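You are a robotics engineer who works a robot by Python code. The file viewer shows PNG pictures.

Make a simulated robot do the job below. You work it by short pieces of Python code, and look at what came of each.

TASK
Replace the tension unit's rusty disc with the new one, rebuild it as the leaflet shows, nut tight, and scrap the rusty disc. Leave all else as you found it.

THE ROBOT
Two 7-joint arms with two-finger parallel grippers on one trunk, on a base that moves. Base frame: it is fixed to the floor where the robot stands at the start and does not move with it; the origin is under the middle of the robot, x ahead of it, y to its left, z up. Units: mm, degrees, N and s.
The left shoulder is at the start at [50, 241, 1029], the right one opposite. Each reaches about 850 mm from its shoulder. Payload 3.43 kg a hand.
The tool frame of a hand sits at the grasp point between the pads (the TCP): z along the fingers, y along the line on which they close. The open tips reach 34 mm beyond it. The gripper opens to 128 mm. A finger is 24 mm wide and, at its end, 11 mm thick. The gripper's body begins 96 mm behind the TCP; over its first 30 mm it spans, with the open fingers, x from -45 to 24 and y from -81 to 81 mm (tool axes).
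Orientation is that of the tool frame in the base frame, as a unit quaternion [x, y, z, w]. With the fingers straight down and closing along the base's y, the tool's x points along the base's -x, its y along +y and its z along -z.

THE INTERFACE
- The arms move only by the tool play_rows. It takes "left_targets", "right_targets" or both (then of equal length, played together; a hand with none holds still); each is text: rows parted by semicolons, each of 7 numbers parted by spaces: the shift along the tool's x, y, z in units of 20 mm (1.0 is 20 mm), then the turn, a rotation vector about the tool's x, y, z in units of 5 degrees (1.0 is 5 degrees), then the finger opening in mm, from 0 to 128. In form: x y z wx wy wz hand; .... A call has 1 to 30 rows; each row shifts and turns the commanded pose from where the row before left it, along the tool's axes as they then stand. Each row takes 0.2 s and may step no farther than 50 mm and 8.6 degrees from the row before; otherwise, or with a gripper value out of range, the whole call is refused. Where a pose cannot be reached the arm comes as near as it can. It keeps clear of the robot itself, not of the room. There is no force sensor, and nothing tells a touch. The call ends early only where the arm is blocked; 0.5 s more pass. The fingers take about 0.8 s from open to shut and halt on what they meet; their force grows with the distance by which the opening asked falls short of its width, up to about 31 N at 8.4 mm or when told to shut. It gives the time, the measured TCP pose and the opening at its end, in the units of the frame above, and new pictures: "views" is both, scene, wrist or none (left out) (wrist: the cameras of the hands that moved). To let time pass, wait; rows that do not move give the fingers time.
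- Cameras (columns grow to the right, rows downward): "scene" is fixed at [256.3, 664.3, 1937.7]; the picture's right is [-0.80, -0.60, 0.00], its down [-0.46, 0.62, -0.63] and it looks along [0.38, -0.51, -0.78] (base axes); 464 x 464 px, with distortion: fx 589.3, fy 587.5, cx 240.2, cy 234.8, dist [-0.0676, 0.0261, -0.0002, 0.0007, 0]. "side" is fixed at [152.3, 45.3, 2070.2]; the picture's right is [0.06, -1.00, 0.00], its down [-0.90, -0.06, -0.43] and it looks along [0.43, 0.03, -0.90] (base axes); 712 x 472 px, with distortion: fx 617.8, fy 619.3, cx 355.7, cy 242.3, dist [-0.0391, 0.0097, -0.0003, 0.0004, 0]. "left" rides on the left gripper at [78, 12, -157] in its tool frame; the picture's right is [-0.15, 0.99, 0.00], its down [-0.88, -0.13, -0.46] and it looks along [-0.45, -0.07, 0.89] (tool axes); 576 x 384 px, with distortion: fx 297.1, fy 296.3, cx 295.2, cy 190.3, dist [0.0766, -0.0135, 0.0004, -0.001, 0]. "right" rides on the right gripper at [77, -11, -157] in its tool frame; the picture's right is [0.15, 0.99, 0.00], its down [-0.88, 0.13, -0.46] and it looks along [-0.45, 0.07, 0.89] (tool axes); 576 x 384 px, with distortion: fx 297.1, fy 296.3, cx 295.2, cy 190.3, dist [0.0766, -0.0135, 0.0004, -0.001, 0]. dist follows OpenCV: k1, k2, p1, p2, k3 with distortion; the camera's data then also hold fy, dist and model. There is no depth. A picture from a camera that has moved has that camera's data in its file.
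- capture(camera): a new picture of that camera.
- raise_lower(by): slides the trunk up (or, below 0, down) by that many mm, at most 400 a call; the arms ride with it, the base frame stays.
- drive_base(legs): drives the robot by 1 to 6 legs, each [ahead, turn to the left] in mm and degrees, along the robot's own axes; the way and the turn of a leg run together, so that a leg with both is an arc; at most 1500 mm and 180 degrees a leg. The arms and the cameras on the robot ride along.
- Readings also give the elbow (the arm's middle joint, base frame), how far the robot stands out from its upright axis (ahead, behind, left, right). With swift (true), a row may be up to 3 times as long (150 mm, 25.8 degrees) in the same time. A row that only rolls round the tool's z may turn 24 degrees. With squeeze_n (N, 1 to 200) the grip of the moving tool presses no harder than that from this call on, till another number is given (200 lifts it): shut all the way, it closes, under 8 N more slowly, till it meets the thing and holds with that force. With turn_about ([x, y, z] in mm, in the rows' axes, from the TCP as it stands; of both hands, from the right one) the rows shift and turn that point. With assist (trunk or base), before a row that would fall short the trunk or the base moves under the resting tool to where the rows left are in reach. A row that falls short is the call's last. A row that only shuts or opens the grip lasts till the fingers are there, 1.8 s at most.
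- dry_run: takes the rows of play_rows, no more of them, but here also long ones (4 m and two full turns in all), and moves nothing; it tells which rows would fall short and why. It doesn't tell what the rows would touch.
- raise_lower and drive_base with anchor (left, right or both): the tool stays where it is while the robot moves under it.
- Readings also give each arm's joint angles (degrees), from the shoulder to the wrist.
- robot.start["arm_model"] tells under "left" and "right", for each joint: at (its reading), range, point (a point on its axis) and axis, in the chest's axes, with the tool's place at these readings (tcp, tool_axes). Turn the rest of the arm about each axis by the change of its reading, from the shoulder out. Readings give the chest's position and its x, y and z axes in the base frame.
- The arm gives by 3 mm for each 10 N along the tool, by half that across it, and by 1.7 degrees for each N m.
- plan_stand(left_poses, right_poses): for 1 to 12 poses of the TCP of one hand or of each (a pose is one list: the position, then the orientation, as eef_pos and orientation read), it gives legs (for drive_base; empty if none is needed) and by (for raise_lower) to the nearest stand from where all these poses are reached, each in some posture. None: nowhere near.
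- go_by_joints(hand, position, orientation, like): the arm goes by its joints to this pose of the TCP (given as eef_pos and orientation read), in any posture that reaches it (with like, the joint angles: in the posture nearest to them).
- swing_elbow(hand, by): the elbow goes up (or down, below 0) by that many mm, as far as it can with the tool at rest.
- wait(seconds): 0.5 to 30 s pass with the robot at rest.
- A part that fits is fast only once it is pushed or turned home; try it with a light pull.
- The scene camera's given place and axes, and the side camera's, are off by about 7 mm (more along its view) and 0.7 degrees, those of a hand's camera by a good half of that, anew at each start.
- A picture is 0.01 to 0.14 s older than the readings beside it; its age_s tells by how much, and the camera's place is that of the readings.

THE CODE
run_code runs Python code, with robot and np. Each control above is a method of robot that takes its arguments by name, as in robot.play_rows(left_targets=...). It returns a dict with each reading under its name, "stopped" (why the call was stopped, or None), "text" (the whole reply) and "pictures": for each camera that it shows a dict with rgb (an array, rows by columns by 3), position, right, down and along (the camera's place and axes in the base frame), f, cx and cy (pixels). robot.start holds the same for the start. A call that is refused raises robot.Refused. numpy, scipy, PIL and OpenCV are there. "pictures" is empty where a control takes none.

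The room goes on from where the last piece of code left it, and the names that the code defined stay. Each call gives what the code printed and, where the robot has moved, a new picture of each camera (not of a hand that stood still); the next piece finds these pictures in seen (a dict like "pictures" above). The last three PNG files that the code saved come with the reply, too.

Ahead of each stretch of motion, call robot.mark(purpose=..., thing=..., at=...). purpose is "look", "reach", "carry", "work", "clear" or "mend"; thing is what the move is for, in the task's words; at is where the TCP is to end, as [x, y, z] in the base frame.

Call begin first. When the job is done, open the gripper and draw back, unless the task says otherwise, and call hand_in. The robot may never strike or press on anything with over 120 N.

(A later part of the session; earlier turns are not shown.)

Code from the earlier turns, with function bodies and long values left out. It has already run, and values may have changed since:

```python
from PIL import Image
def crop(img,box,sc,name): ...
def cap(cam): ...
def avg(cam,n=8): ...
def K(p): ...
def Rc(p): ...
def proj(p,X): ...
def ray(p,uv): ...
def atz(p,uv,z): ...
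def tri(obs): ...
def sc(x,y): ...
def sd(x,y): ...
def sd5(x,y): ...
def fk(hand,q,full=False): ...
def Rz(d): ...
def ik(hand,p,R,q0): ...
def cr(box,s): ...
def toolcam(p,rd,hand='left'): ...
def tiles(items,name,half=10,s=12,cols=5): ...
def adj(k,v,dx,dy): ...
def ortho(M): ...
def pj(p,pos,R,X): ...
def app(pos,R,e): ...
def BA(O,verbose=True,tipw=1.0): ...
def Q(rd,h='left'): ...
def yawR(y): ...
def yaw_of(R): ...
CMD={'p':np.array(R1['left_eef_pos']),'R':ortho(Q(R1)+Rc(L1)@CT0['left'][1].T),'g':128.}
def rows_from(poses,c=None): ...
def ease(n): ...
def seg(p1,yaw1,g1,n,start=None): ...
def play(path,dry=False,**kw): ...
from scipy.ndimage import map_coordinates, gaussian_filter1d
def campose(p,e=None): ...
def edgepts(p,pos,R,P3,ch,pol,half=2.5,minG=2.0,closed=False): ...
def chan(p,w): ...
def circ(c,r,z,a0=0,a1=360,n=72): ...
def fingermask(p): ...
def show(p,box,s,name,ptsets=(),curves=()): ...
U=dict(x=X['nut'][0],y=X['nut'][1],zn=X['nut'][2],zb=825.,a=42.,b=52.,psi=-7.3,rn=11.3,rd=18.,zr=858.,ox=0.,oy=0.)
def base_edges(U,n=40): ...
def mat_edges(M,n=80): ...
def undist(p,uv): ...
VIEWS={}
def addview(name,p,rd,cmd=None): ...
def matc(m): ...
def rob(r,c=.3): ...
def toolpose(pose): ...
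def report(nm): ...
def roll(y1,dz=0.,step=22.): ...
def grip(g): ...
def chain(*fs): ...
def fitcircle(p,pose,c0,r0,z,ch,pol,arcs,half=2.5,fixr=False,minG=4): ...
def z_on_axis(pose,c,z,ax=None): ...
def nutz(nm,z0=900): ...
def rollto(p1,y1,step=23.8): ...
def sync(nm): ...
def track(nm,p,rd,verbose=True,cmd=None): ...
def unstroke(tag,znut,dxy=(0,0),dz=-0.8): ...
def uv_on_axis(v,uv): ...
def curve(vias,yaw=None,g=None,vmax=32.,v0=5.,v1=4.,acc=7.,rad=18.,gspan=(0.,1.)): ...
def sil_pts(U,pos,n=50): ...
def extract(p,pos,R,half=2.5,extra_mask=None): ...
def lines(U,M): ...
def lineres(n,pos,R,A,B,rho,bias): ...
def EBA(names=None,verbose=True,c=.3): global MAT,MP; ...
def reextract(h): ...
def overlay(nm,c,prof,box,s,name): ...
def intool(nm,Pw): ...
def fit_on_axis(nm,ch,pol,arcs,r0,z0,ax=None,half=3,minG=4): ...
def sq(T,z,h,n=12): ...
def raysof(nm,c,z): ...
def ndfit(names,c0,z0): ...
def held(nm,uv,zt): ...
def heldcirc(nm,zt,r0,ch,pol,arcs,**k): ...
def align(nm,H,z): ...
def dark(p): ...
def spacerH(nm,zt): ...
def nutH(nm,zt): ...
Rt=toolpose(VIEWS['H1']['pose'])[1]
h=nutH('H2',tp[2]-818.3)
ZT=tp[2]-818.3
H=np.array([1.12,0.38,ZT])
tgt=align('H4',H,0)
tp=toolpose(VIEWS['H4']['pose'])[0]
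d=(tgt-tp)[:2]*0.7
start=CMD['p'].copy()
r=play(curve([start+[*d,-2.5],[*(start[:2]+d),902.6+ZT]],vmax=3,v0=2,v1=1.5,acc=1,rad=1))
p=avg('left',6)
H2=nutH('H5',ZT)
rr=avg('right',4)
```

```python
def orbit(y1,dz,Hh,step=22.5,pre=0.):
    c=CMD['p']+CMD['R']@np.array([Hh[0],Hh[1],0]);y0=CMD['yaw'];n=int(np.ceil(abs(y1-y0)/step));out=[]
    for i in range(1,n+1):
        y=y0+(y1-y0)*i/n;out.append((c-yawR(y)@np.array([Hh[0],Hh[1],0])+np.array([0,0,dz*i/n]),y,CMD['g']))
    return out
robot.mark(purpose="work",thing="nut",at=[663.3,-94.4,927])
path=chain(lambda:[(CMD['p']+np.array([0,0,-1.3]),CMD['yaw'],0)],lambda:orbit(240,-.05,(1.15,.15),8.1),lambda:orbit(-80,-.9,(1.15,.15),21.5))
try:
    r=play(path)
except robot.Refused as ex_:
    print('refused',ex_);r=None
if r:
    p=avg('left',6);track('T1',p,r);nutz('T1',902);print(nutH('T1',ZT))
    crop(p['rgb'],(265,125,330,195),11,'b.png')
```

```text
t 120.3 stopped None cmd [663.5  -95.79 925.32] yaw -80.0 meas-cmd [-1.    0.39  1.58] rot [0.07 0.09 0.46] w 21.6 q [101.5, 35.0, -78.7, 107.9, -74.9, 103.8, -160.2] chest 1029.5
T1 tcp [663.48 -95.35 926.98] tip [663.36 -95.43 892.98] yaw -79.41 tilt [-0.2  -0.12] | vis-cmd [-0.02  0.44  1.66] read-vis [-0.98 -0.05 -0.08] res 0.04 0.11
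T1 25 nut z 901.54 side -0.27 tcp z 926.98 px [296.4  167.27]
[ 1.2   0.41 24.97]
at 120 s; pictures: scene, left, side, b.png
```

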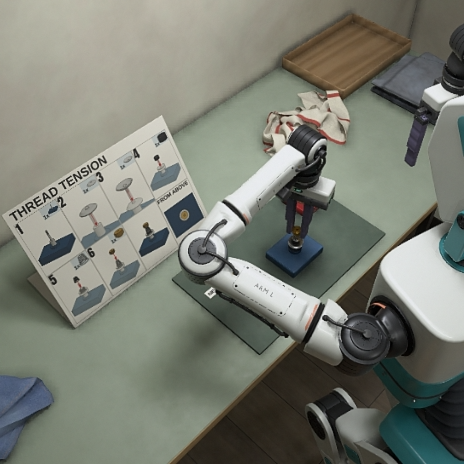

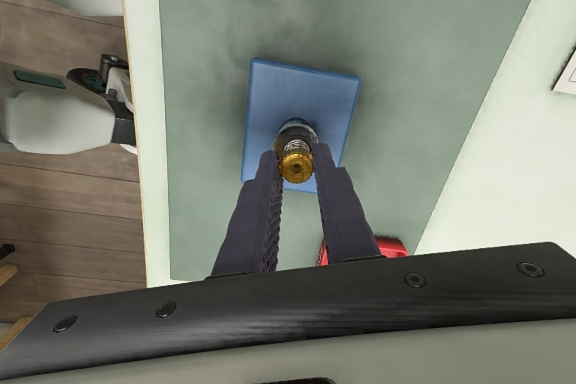

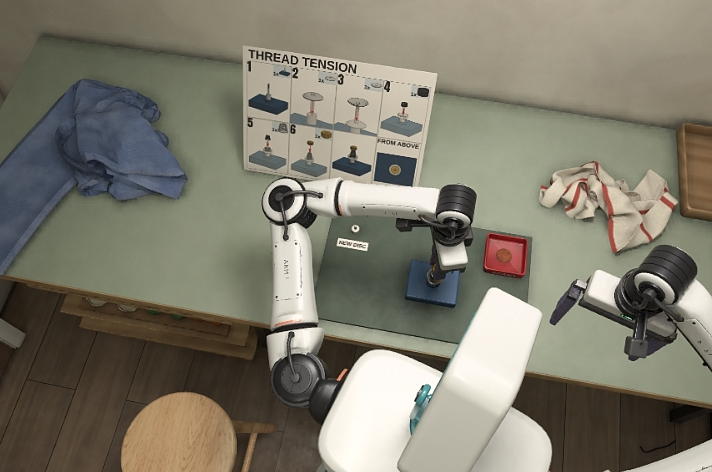

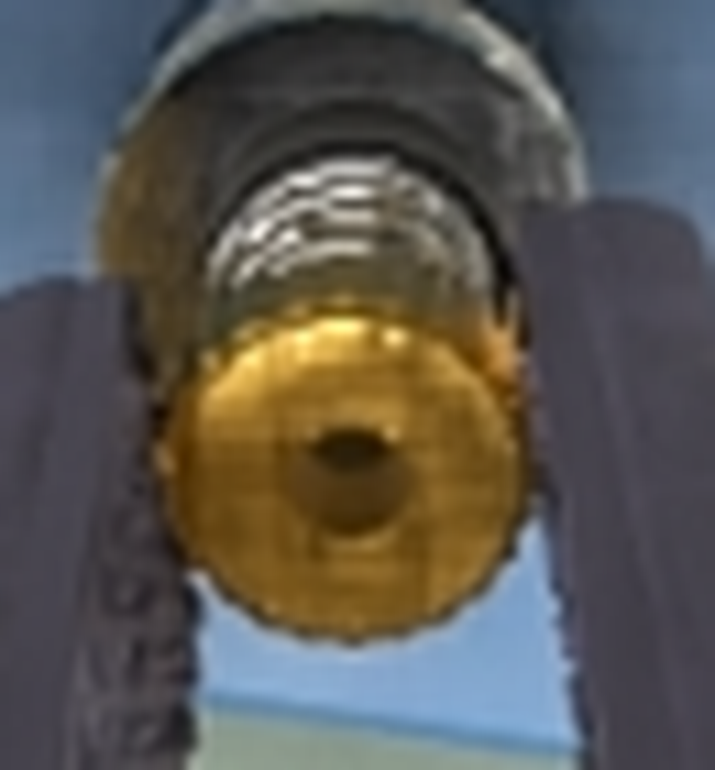

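```python
def rewind(tag,znut,ytop=262):
    tgt=np.array([U['x']-.3,U['y'],znut+26.0])
    r=play(chain(lambda:grip(32),lambda:rollto(tgt,ytop)))
    p=avg('left',4);track(tag,p,r);z=nutz(tag,znut)
    tp=toolpose(VIEWS[tag]['pose'])[0];CMD['p']=CMD['p']+0.6*(tp-CMD['p'])
    Hh=intool(tag,[U['x'],U['y'],znut]);print('axis in tool',Hh);return Hh
def drive_in(tag,Hh,y1,znut,step=23.):
    dz=-(CMD['yaw']-y1)/360
    r=play(chain(lambda:grip(0),lambda:grip(0),lambda:orbit(y1,dz,(Hh[0],0),step)))
    p=avg('left',4);track(tag,p,r);z=nutz(tag,znut+dz);crop(p['rgb'],(255,120,340,205),9,'b.png');return r
robot.mark(purpose="work",thing="nut",at=[663.0,-94.4,927])
Hh=rewind('T2a',901.8)
r=drive_in('T2b',Hh,-82,901.8)
```

```text
t 124.3 stopped None cmd [663.02 -94.38 927.8 ] yaw 262.0 meas-cmd [-0.72 -1.62  0.7 ] rot [-0.09 -0.08  0.54] w 31.7 q [135.1, 30.7, -119.0, 108.2, -54.3, 77.5, 169.6] chest 1029.1
T2a tcp [662.95 -94.38 927.51] tip [662.92 -94.52 893.51] yaw -97.99 tilt [-0.05 -0.24] | vis-cmd [-0.07  0.   -0.29] read-vis [-0.65 -1.62  0.99] res 0.06 0.08
T2a 25 nut z 901.23 side -0.09 tcp z 927.51 px [296.68 167.92]
axis in tool [ 0.16  0.38 25.71]
t 128.6 stopped None cmd [663.02 -94.38 926.67] yaw -82.0 meas-cmd [-1.12  0.68 -0.27] rot [-0.09  0.08  0.11] w 20.3 q [101.4, 35.1, -78.4, 108.2, -75.0, 103.9, -162.4] chest 1029.2
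T2b tcp [663.36 -94.69 926.77] tip [663.26 -94.76 892.77] yaw -81.50 tilt [-0.16 -0.11] | vis-cmd [ 0.33 -0.31  0.09] read-vis [-1.46  0.99 -0.37] res 0.05 0.11
T2b 25 nut z 900.64 side -0.28 tcp z 926.77 px [296.5 167.8]
at 129 s; pictures: scene, side, b.png
```

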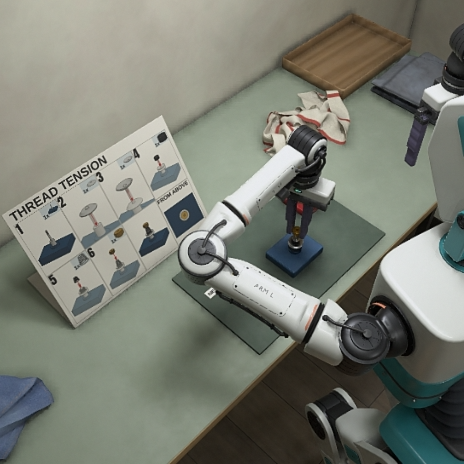

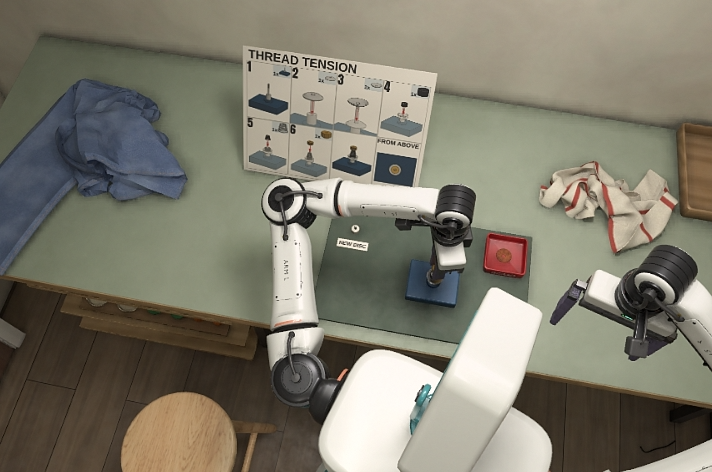

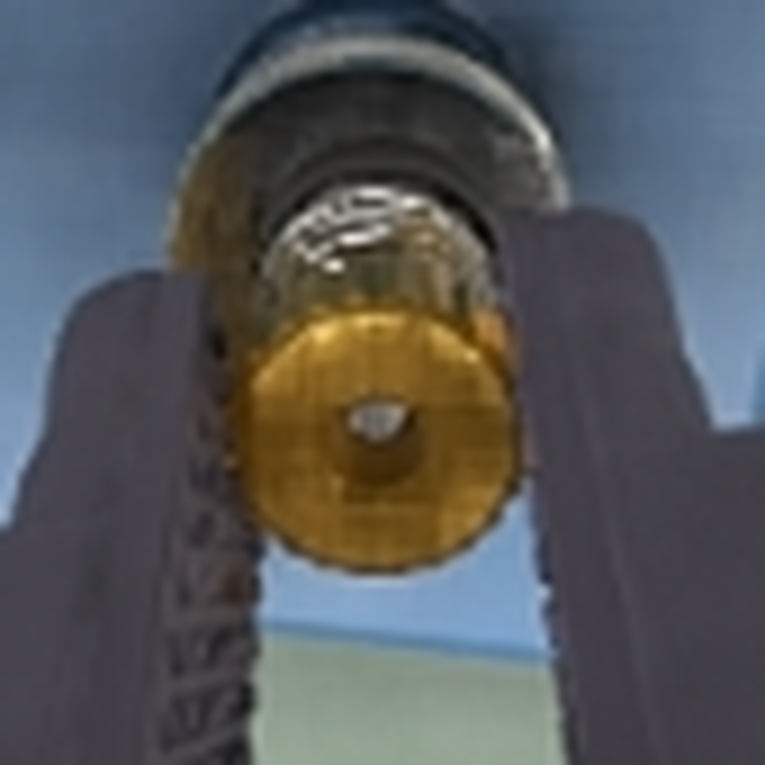

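```python
for nm in['L2','L3','L4','L7','L9','L11','S5a']: nutz(nm,899.5)
robot.mark(purpose="work",thing="nut",at=[663.0,-94.4,925.6])
Hh=rewind('T3a',900.6,260)
r=drive_in('T3b',Hh,-84,900.6)
```

```text
L2 25 nut z 898.43 side -0.27 tcp z 951.34 px [295.06 153.5 ]
L3 25 nut z 898.49 side -0.27 tcp z 924.74 px [296.6  167.48]
L4 25 nut z 898.64 side -0.15 tcp z 925.09 px [296.59 167.6 ]
L7 25 nut z 899.57 side -0.20 tcp z 925.05 px [297.4  167.82]
L9 25 nut z 900.49 side -0.12 tcp z 924.75 px [296.92 168.32]
L11 25 nut z 901.60 side -0.05 tcp z 928.25 px [298.33 167.99]
S5a 25 nut z 902.89 side -0.11 tcp z 928.59 px [298.38 166.56]
t 132.7 stopped None cmd [663.02 -94.38 926.6 ] yaw 260.0 meas-cmd [ 0.58 -0.02 -0.8 ] rot [0.01 0.16 0.59] w 32.5 q [134.3, 30.8, -118.4, 108.0, -54.7, 77.8, 167.9] chest 1027.4
T3a tcp [664.03 -94.67 925.66] tip [663.89 -94.72 891.66] yaw -99.90 tilt [-0.24 -0.08] | vis-cmd [ 1.01 -0.29 -0.94] read-vis [-0.43  0.27  0.14] res 0.05 0.10
T3a 25 nut z 900.61 side -0.18 tcp z 925.66 px [295.28 168.78]
axis in tool [ 0.21 -0.65 25.06]
t 137.0 stopped None cmd [663.69 -94.55 925.08] yaw -84.0 meas-cmd [-1.39 -0.15 -1.18] rot [-0.32 -0.02  0.16] w 21.6 q [101.2, 35.4, -78.8, 108.7, -75.4, 103.3, -164.4] chest 1030.2
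T3b tcp [663.34 -94.77 924.61] tip [663.29 -94.97 890.61] yaw -83.69 tilt [-0.08 -0.34] | vis-cmd [-0.35 -0.22 -0.47] read-vis [-1.04  0.07 -0.71] res 0.07 0.09
T3b 25 nut z 899.72 side -0.27 tcp z 924.61 px [296.44 168.28]
at 137 s; pictures: scene, side, b.png
```

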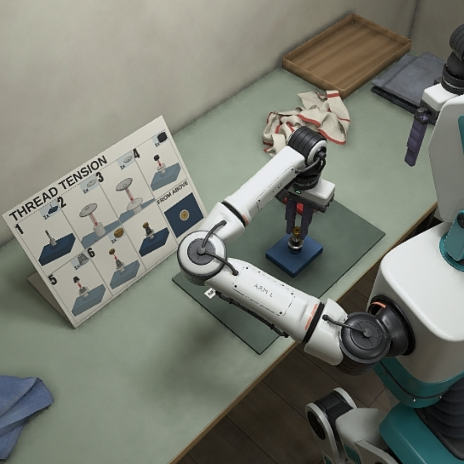

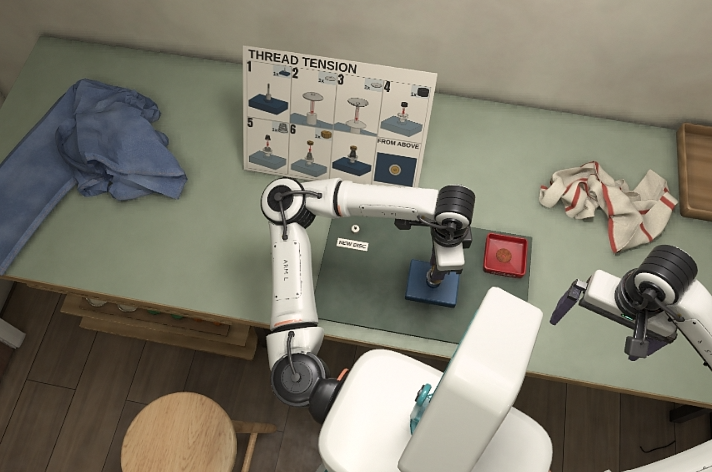

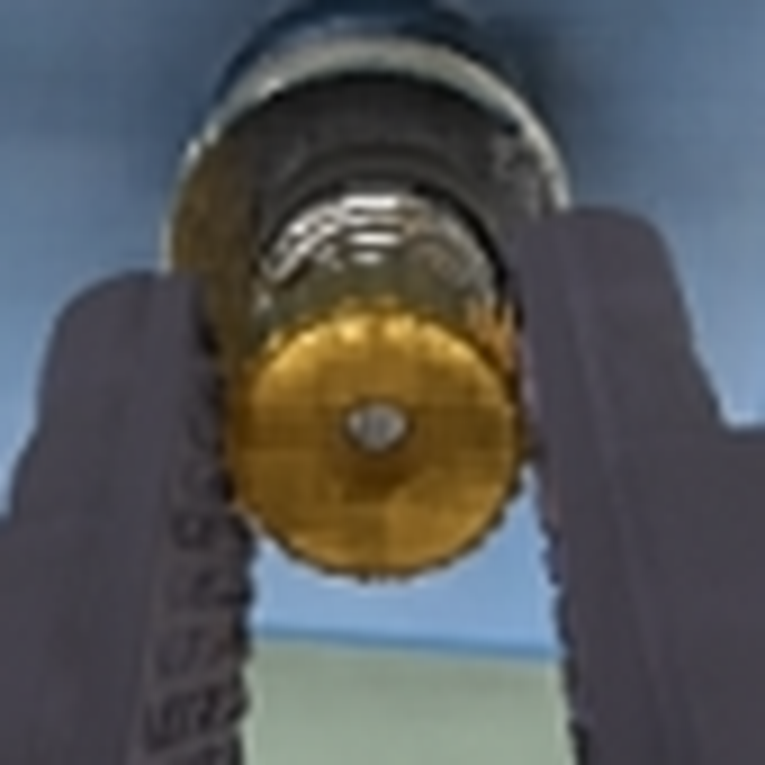

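```python
robot.mark(purpose="work",thing="nut",at=[663.0,-94.4,924.6])
Hh=rewind('T4a',899.6,260)
r=drive_in('T4b',Hh,-30,899.6)
```

```text
t 140.9 stopped None cmd [663.02 -94.38 925.6 ] yaw 260.0 meas-cmd [ 0.68  0.98 -1.8 ] rot [0.   0.   0.59] w 31.8 q [133.1, 31.5, -117.1, 108.6, -56.1, 78.4, 169.0] chest 1028.3
T4a tcp [662.46 -94.12 923.62] tip [662.45 -94.17 889.62] yaw -99.55 tilt [-0.01 -0.09] | vis-cmd [-0.57  0.26 -1.98] read-vis [1.24 0.72 0.18] res 0.05 0.07
T4a 25 nut z 899.57 side -0.07 tcp z 923.62 px [297.53 169.46]
axis in tool [-0.08  0.9  24.02]
t 144.7 stopped None cmd [662.6  -94.26 923.61] yaw -30.0 meas-cmd [ 0.3   0.16 -1.11] rot [-0.22  0.06  0.34] w 21.2 q [104.7, 35.8, -83.1, 108.8, -73.5, 100.5, -110.9] chest 1029.5
T4b tcp [663.13 -94.31 923.07] tip [663.14 -94.43 889.07] yaw -29.15 tilt [ 0.02 -0.19] | vis-cmd [ 0.53 -0.05 -0.54] read-vis [-0.23  0.21 -0.57] res 0.05 0.06
T4b 25 nut z 899.26 side -0.28 tcp z 923.07 px [296.66 169.88]
at 145 s; pictures: scene, left, side, b.png
```

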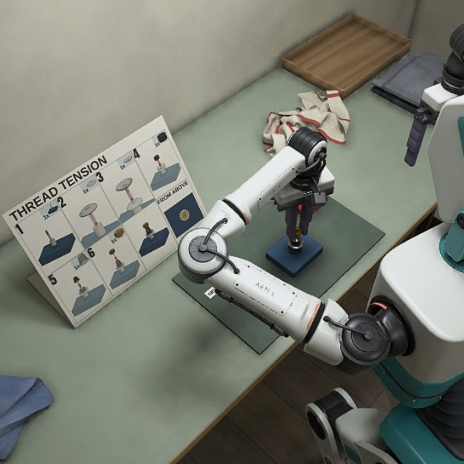

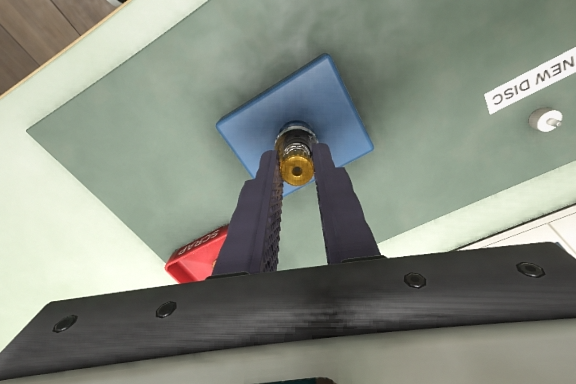

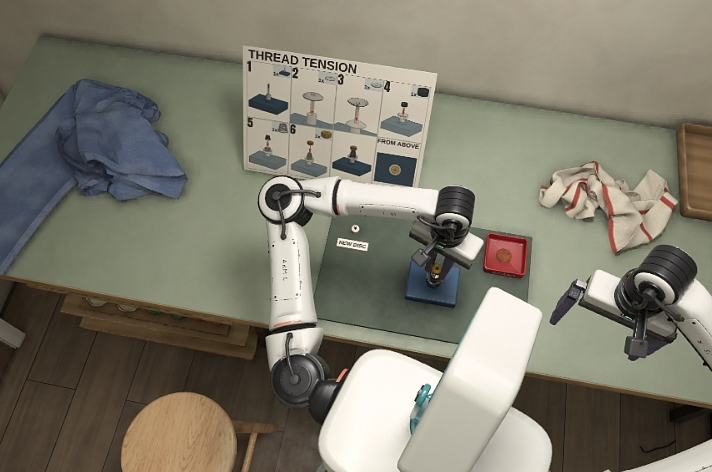

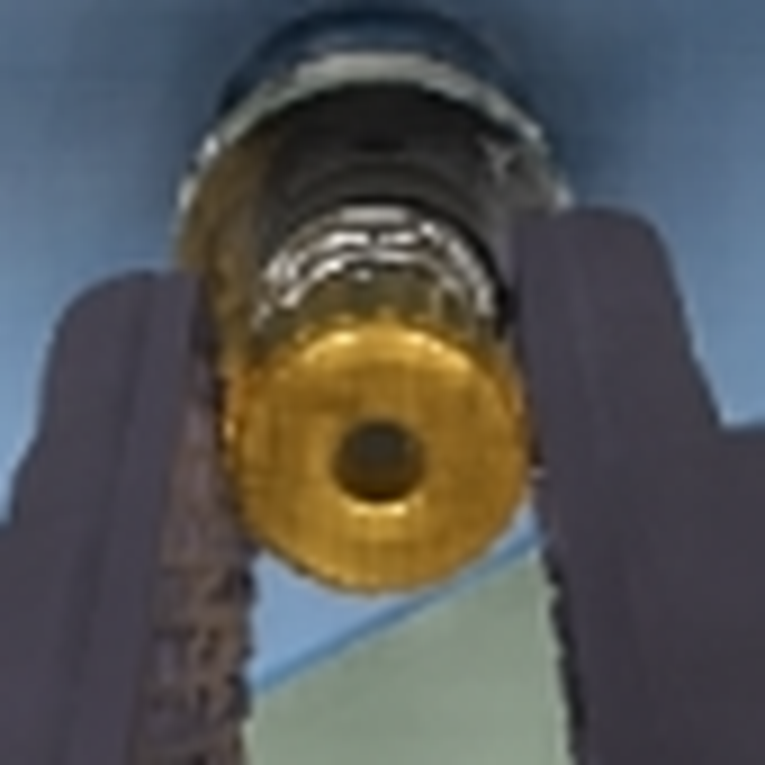

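```python
def knurl(nm,z0=899.,plot=None):
    v=VIEWS[nm];p=v['p'];pos,R=v['pose'];tp,Rt=toolpose(v['pose'])
    c,r_,uv=fitcircle(p,v['pose'],(U['x'],U['y']),11.3,z0,chan(p,[1,0,-1]),-1,[(-50,50)],fixr=True)
    a0=np.degrees(np.arctan2(-Rt[1,0],-Rt[0,0]));ang=np.linspace(-58,58,233);ch=chan(p,[.3,.6,.1])
    prof=[]
    for rr_ in np.arange(9.6,12.6,.1):
        u=pj(p,pos,R,circ(c,rr_,z0,a0-58,a0+58,233));prof.append(map_coordinates(ch,[u[:,1],u[:,0]],order=3,prefilter=False))
    prof=np.array(prof);s=prof[13:21].mean(0);s=s-gaussian_filter1d(s,20);w=np.hanning(233)**.5
    Ns=np.arange(12,45);F=np.array([np.sum(s*w*np.exp(-1j*np.radians(ang)*n)) for n in Ns])/w.sum()
    return prof,Ns,F,a0
ims=[]
for nm,z in[('L2',898.5),('L3',898.5),('L4',898.5),('L5',899),('L7',899.5),('T2a',901.5),('T2b',900.6),('T3a',900.6),('T3b',899.7),('T4a',899.6),('T4b',899)]:
    prof,Ns,F,a0=knurl(nm,z);k=np.argmax(np.abs(F));print(nm,Ns[k],np.abs(F[k]).round(2),'ph24 %.1f deg'%(np.degrees(np.angle(F[12]))/24),'a0 %.1f'%a0,np.abs(F[8:20]).round(1));ims.append(prof)
Image.fromarray(np.clip(np.vstack(ims)*1.3,0,255).astype(np.uint8)).resize((233*4,30*11*3)).save('a.png')
```

```text
L2 25 5.22 ph24 -4.1 deg a0 -71.9 [1.  0.7 1.7 3.3 4.7 5.2 4.8 3.6 2.1 0.9 0.5 0.3]
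L3 25 3.08 ph24 -3.7 deg a0 -71.9 [1.  1.1 1.1 1.7 2.6 3.1 2.9 2.2 1.3 0.7 0.3 0.3]
L4 25 2.58 ph24 -3.7 deg a0 -47.4 [0.7 0.7 0.8 1.6 2.3 2.6 2.2 1.5 0.8 0.5 0.5 0.6]
L5 27 4.57 ph24 -4.5 deg a0 108.1 [1.2 1.4 1.7 2.2 2.9 3.7 4.3 4.6 4.5 4.1 3.5 2.8]
L7 25 5.52 ph24 -7.2 deg a0 -80.0 [0.5 1.3 2.9 4.5 5.5 5.5 4.5 2.8 1.2 0.1 0.4 0.6]
T2a 25 5.13 ph24 -4.3 deg a0 -98.0 [1.8 1.2 0.6 2.5 4.3 5.1 4.7 3.2 1.3 0.4 1.5 1.9]
T2b 25 5.58 ph24 -6.8 deg a0 -81.5 [0.3 0.5 1.9 3.7 5.2 5.6 4.7 2.9 0.9 0.7 1.2 1.1]
T3a 25 5.67 ph24 5.3 deg a0 -99.9 [1.7 1.8 2.8 4.4 5.6 5.7 4.5 2.6 0.8 0.9 1.2 1. ]
T3b 25 5.5 ph24 5.4 deg a0 -83.7 [1.2 1.3 2.3 4.  5.3 5.5 4.5 2.6 0.9 1.3 2.  2. ]
T4a 25 4.82 ph24 4.4 deg a0 -99.5 [1.6 0.4 1.6 3.5 4.8 4.8 3.6 1.7 0.1 1.2 1.4 1. ]
T4b 24 2.65 ph24 4.1 deg a0 -29.2 [0.7 0.3 1.  2.  2.7 2.6 2.  1.4 1.1 1.  0.7 0.3]
at 145 s; pictures: a.png
```

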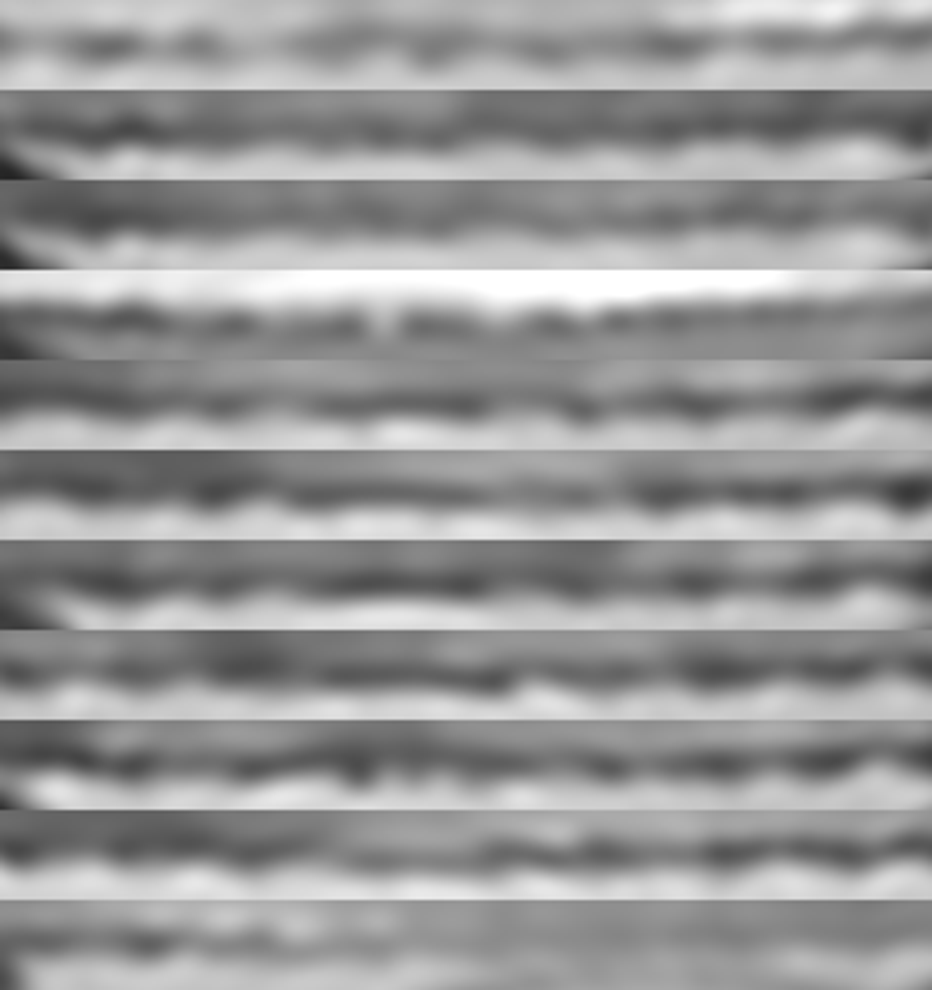

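```python
def turn_more(tag,deg,Hh,step=10):
    r=play(orbit(CMD['yaw']-deg,-deg/360,(Hh[0],0),step))
    p=avg('left',8);track(tag,p,r);nutz(tag,898.7);prof,Ns,F,a0=knurl(tag,898.7)
    print('knurl amp %.1f phase %.1f  yaw lag %.2f'%(abs(F[12]),np.degrees(np.angle(F[12]))/24,(a0-CMD['yaw']+180)%360-180));crop(p['rgb'],(255,120,340,205),9,'b.png');return r
r=turn_more('T4c',38,Hh)
```

```text
t 145.9 stopped None cmd [662.64 -94.23 923.5 ] yaw -68.0 meas-cmd [ 0.56  0.33 -1.1 ] rot [-0.09  0.06  0.17] w 21.2 q [102.0, 35.6, -80.2, 108.8, -75.0, 102.3, -148.6] chest 1031.3
T4c tcp [663.25 -94.15 922.99] tip [663.16 -94.26 888.99] yaw -67.75 tilt [-0.15 -0.18] | vis-cmd [ 0.61  0.07 -0.51] read-vis [-0.05  0.25 -0.59] res 0.04 0.07
T4c 25 nut z 899.13 side -0.32 tcp z 922.99 px [296.69 169.9 ]
knurl amp 4.8 phase 4.0  yaw lag 0.26
at 146 s; pictures: scene, left, side, b.png
```

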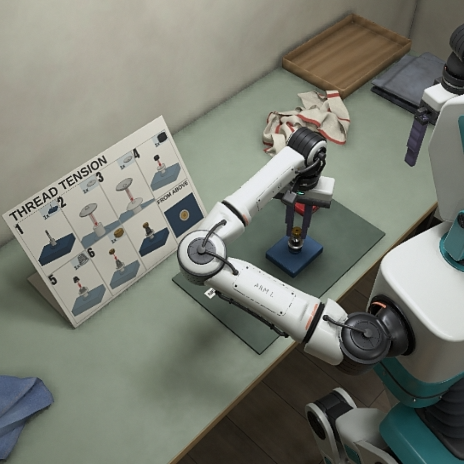

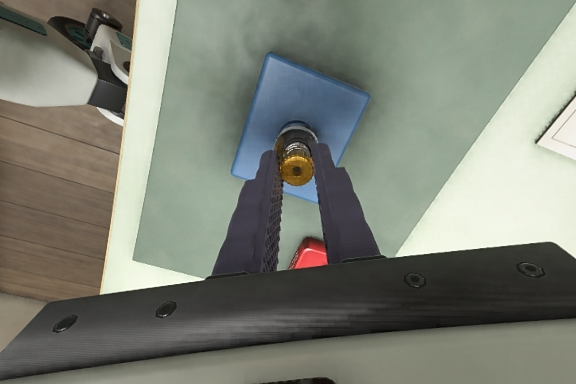

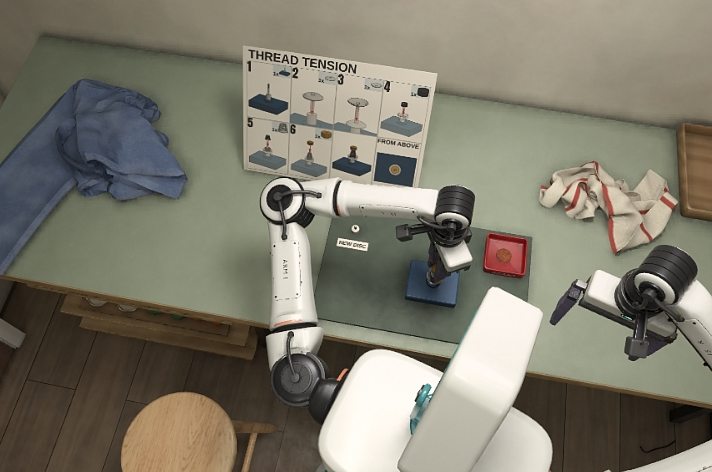

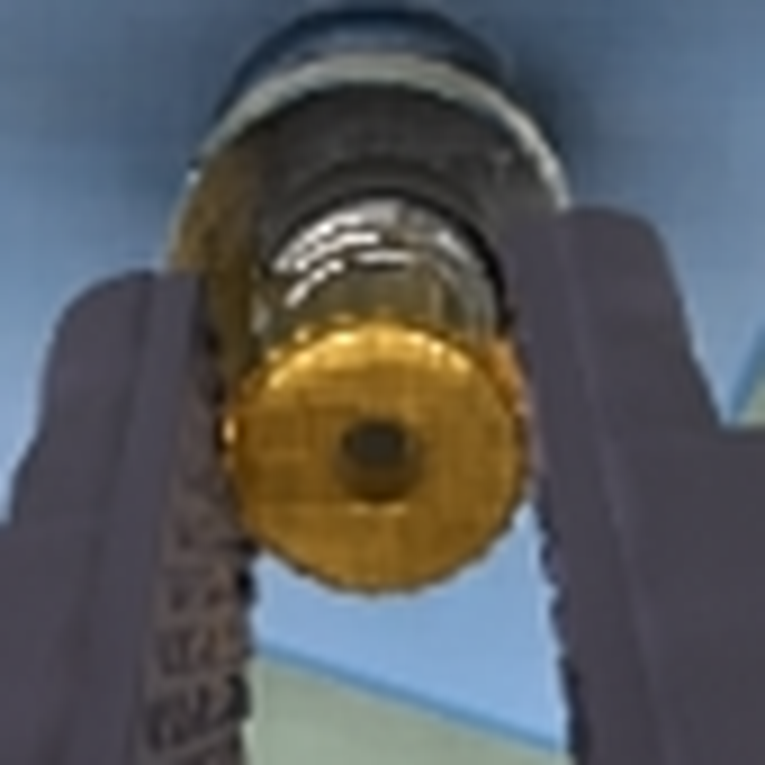

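```python
robot.mark(purpose="work",thing="nut",at=[663.0,-94.4,924.3])
Hh=rewind('T5a',899.0,215)
prof,Ns,F,a0=knurl('T5a',899);print('open phase %.1f amp %.1f'%(np.degrees(np.angle(F[12]))/24,abs(F[12])))
r=play(grip(0));p=avg('left',8);track('T5b',p,r);prof,Ns,F,a0=knurl('T5b',899);ph0=np.degrees(np.angle(F[12]))/24;print('grip phase %.1f amp %.1f'%(ph0,abs(F[12])),(a0-CMD['yaw']+180)%360-180)
r=turn_more('T5c',67,Hh,17)
```

```text
t 149.2 stopped None cmd [663.02 -94.38 925.  ] yaw 215.0 meas-cmd [ 1.88 -1.92 -0.9 ] rot [-0.03  0.11  0.38] w 32.4 q [127.6, 33.3, -110.6, 108.3, -60.0, 82.8, 126.3] chest 1028.9
T5a tcp [663.39 -94.32 923.59] tip [663.23 -94.34 889.59] yaw -144.79 tilt [-0.26 -0.03] | vis-cmd [ 0.36  0.06 -1.41] read-vis [ 1.51 -1.98  0.51] res 0.06 0.06
T5a 25 nut z 898.43 side 0.03 tcp z 923.59 px [296.08 168.85]
axis in tool [ 0.02  0.07 24.59]
open phase 2.0 amp 3.6
t 150.0 stopped None cmd [663.24 -94.35 924.15] yaw 215.0 meas-cmd [ 1.26 -1.75  0.25] rot [-0.03  0.11  0.28] w 21.7 q [127.6, 33.4, -110.5, 108.4, -60.0, 82.8, 126.3] chest 1028.9
T5b tcp [663.26 -94.15 924.14] tip [663.1  -94.18 890.14] yaw -144.72 tilt [-0.26 -0.06] | vis-cmd [ 0.02  0.2  -0.02] read-vis [ 1.24 -1.95  0.26] res 0.05 0.06
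grip phase 1.9 amp 5.5 0.2764082560594261
t 151.2 stopped None cmd [663.24 -94.33 923.97] yaw 148.0 meas-cmd [ 1.26 -1.77  0.33] rot [ 0.22 -0.06  0.31] w 21.7 q [120.1, 35.1, -101.4, 108.4, -64.8, 88.8, 62.3] chest 1029.3
T5c tcp [663.42 -93.97 923.99] tip [663.35 -93.9  889.99] yaw 148.68 tilt [-0.11  0.1 ] | vis-cmd [0.18 0.36 0.02] read-vis [ 1.08 -2.13  0.31] res 0.03 0.05
T5c 25 nut z 899.20 side -0.11 tcp z 923.99 px [296.78 168.73]
knurl amp 3.9 phase 2.4  yaw lag 0.68
at 151 s; pictures: scene, left, side, b.png
```

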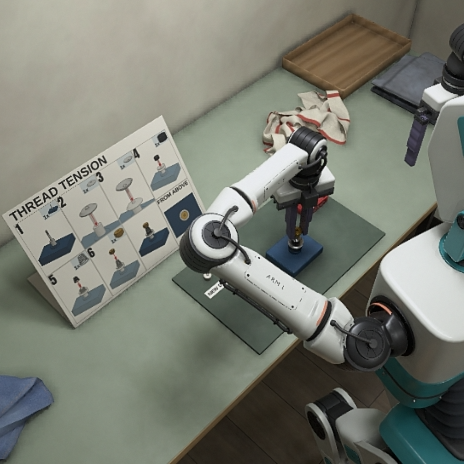

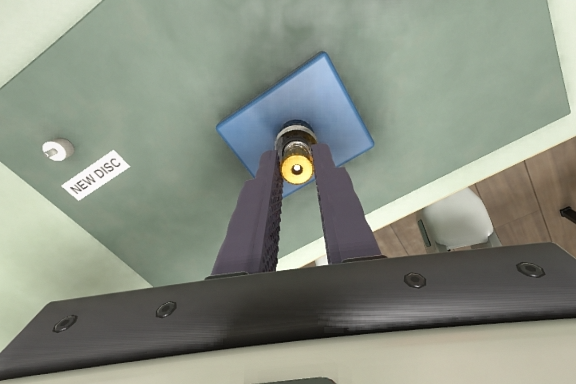

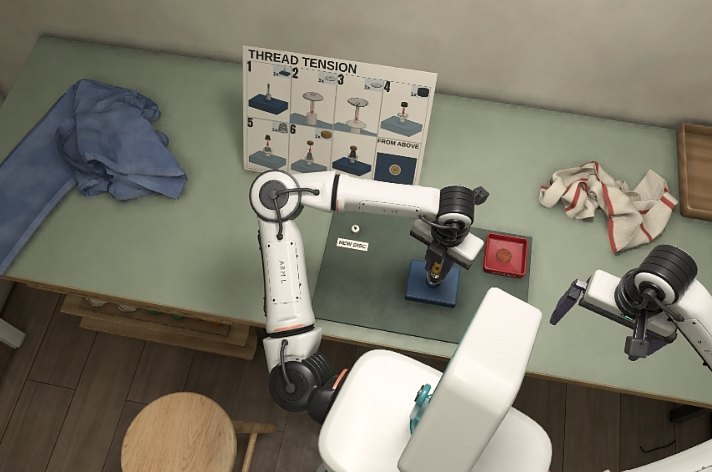

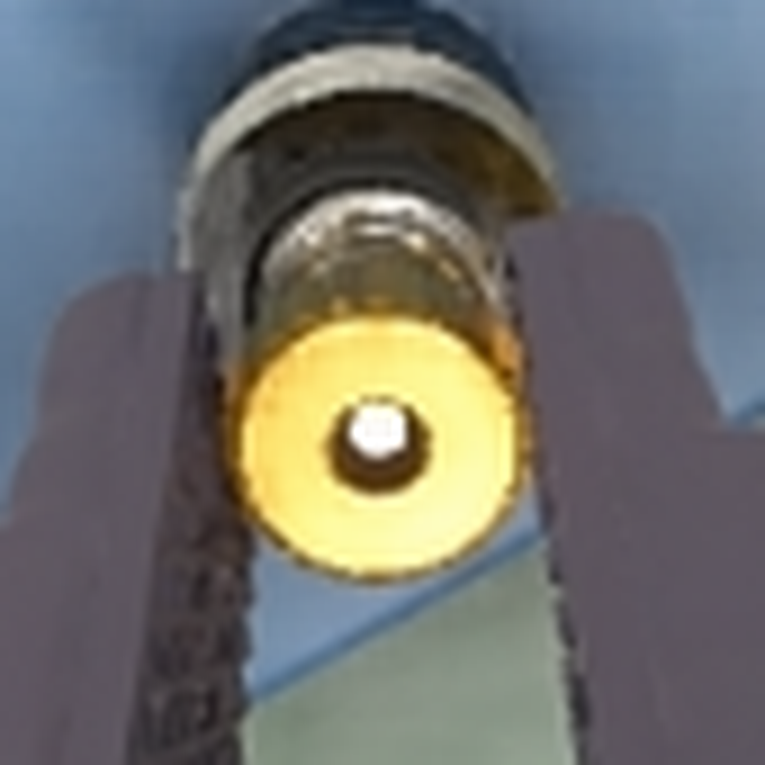

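```python
r=turn_more('T5d',52,Hh,13.1)
```

```text
t 152.5 stopped None cmd [663.25 -94.32 923.82] yaw 96.0 meas-cmd [ 1.25 -1.68  0.28] rot [0. 0. 0.] w 21.7 q [115.1, 35.7, -95.2, 108.4, -67.7, 92.8, 11.8] chest 1026.7
T5d tcp [663.84 -94.09 923.69] tip [663.8  -94.   889.69] yaw 96.17 tilt [-0.06  0.14] | vis-cmd [ 0.59  0.23 -0.13] read-vis [ 0.66 -1.91  0.41] res 0.06 0.08
T5d 25 nut z 898.45 side 0.10 tcp z 923.69 px [296.6  168.31]
knurl amp 2.7 phase 2.0  yaw lag 0.17
at 152 s; pictures: scene, left, side, b.png
```

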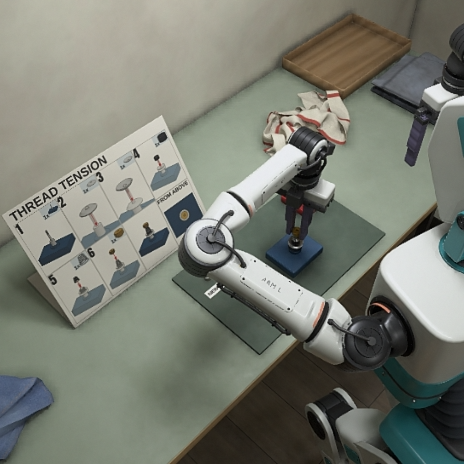

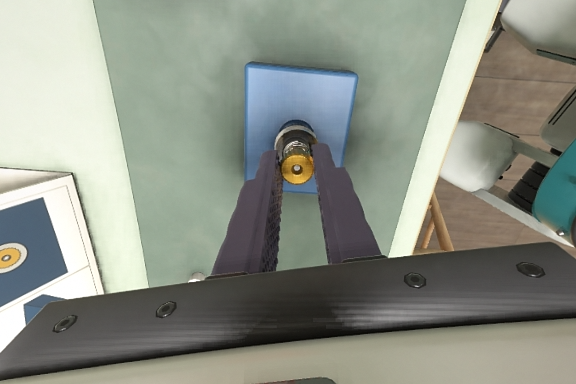

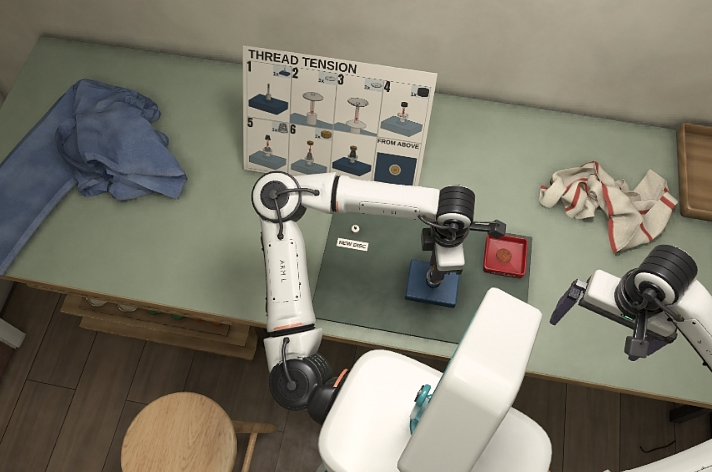

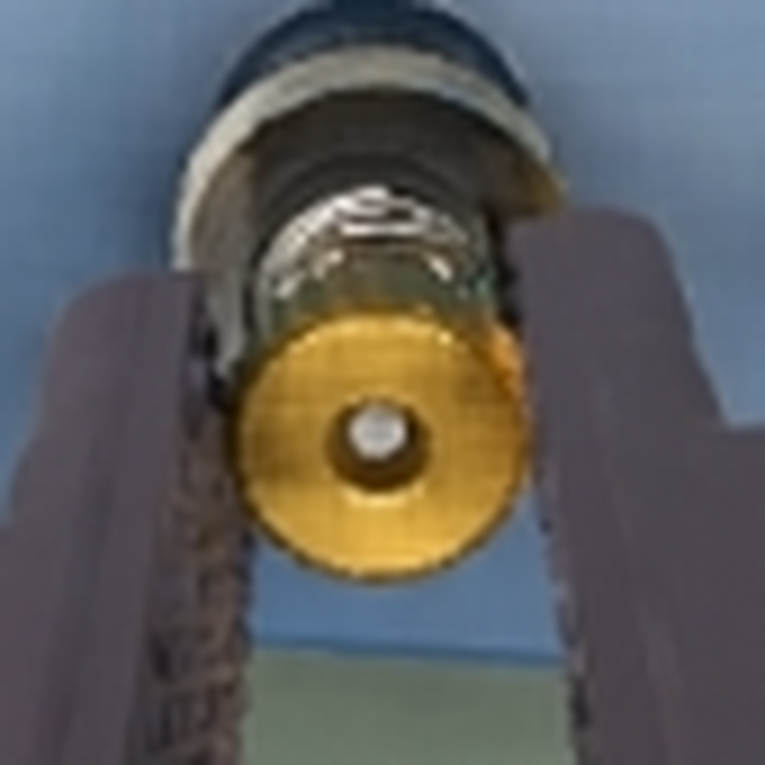

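```python
r=turn_more('T5e',52,Hh,13.1)
```

```text
t 153.7 stopped None cmd [663.26 -94.33 923.68] yaw 44.0 meas-cmd [ 1.24 -1.67  0.32] rot [-0.11 -0.04  0.16] w 21.7 q [110.3, 36.0, -89.5, 108.6, -70.5, 96.4, -38.5] chest 1027.2
T5e tcp [663.84 -94.32 923.79] tip [663.84 -94.34 889.79] yaw 44.52 tilt [ 0.   -0.03] | vis-cmd [0.58 0.   0.12] read-vis [ 0.66 -1.68  0.21] res 0.05 0.06
T5e 25 nut z 899.20 side -0.12 tcp z 923.79 px [296.63 168.59]
knurl amp 2.1 phase 2.2  yaw lag 0.52
at 154 s; pictures: scene, left, side, b.png
```

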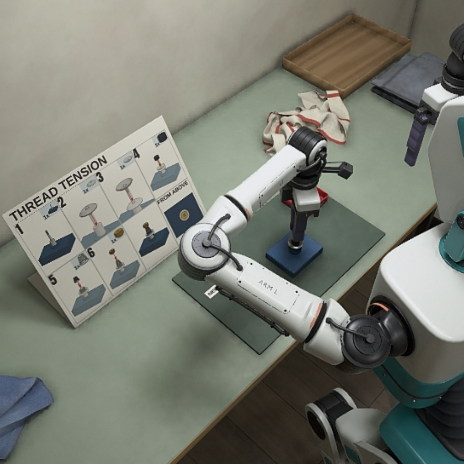

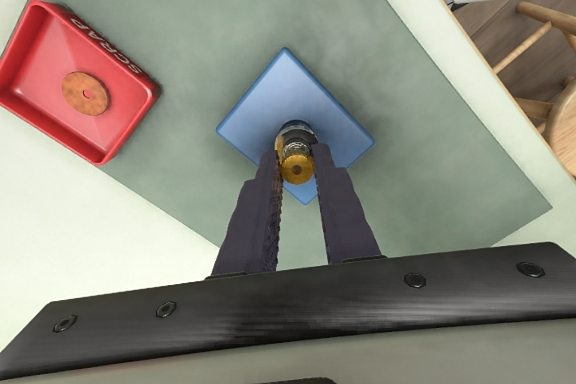

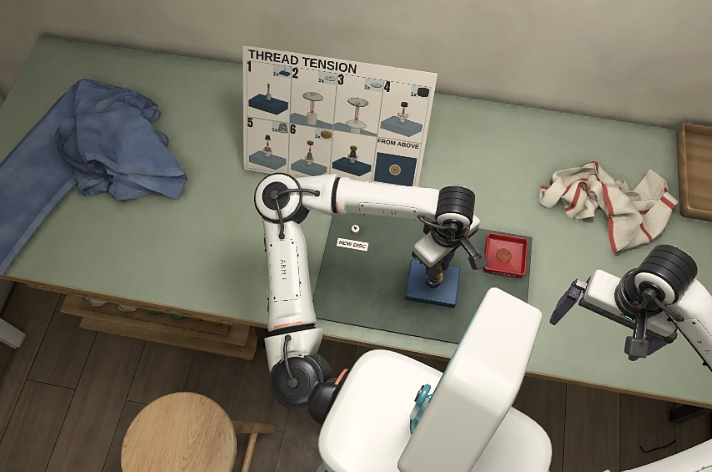

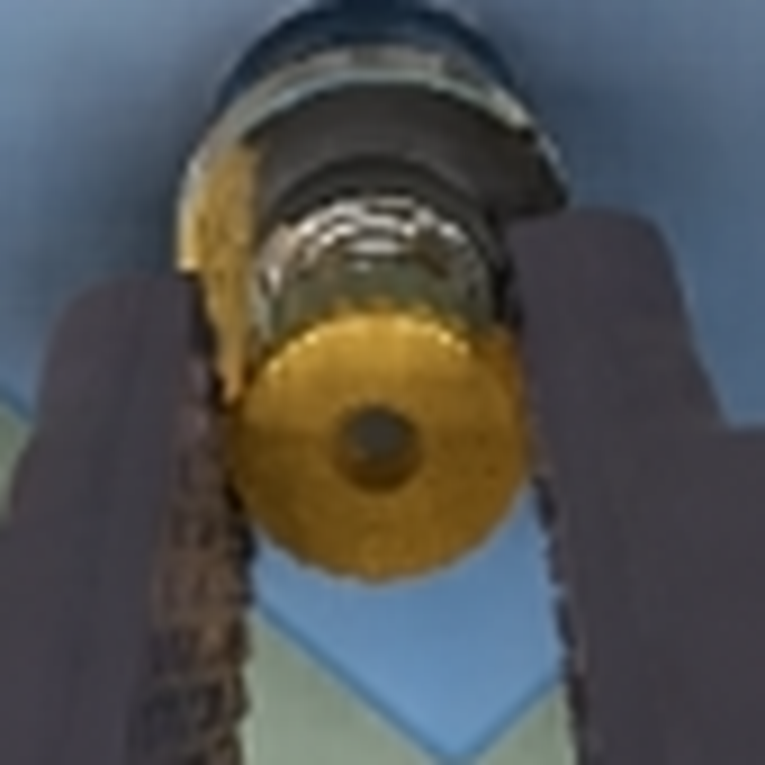

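```python
r=turn_more('T5f',67,Hh,13.5)
```

```text
t 155.1 stopped None cmd [663.27 -94.34 923.49] yaw -23.0 meas-cmd [ 1.33 -1.66  0.31] rot [-0.11  0.02  0.04] w 21.7 q [105.1, 35.9, -83.6, 108.7, -73.3, 100.1, -104.4] chest 1029.8
T5f tcp [663.56 -94.57 923.46] tip [663.56 -94.67 889.46] yaw -22.67 tilt [ 0.01 -0.17] | vis-cmd [ 0.29 -0.23 -0.03] read-vis [ 1.04 -1.43  0.34] res 0.05 0.06
T5f 25 nut z 898.21 side -0.18 tcp z 923.46 px [296.45 168.35]
knurl amp 3.0 phase 1.5  yaw lag 0.33
at 155 s; pictures: scene, left, side, b.png
```

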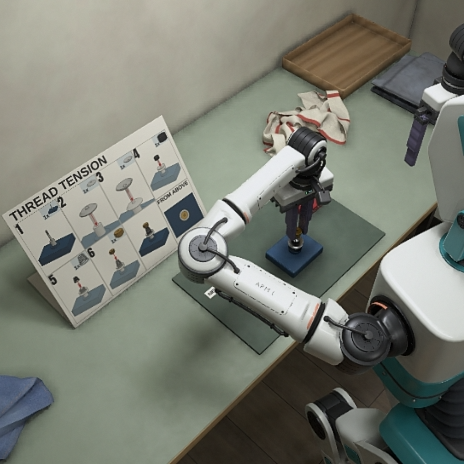

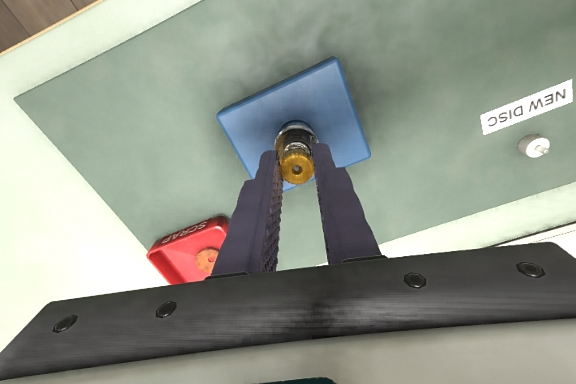

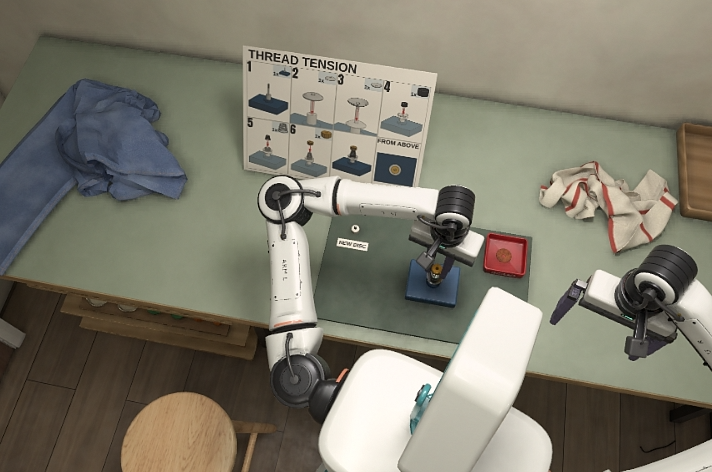

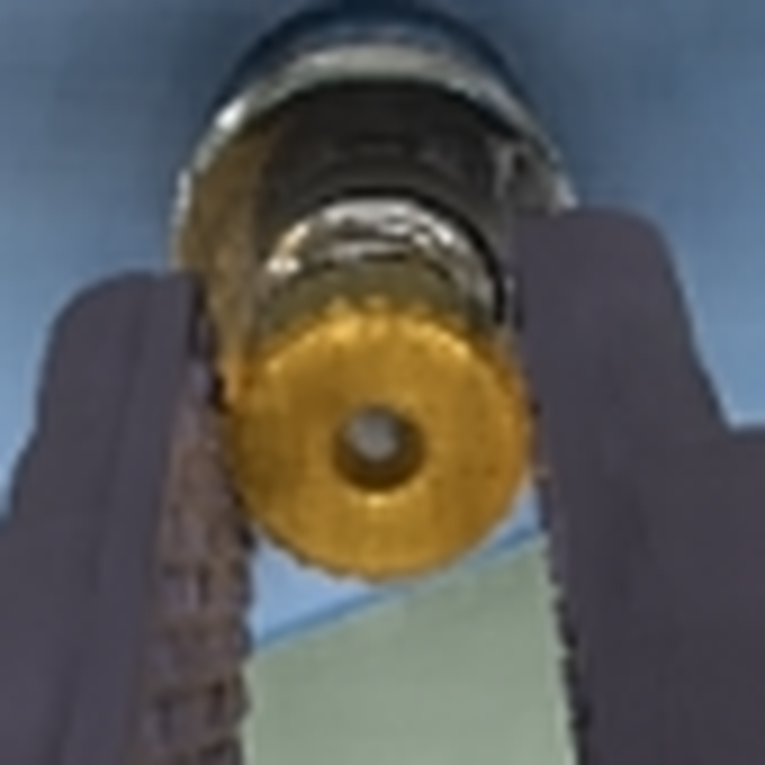

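```python
r=turn_more('T5g',64,Hh,13)
```

```text
t 157.0 stopped None cmd [663.25 -94.35 923.31] yaw -87.0 meas-cmd [ 1.35 -1.75  0.29] rot [-0.    0.16  0.49] w 21.7 q [100.0, 35.1, -77.8, 108.7, -76.1, 104.1, -166.9] chest 1030.8
T5g tcp [663.37 -94.59 923.25] tip [663.26 -94.65 889.25] yaw -86.67 tilt [-0.18 -0.1 ] | vis-cmd [ 0.11 -0.24 -0.06] read-vis [ 1.23 -1.51  0.35] res 0.05 0.09
T5g 25 nut z 897.69 side -0.27 tcp z 923.25 px [296.47 168.28]
knurl amp 6.2 phase 1.8  yaw lag 0.33
at 157 s; pictures: scene, left, side, b.png
```

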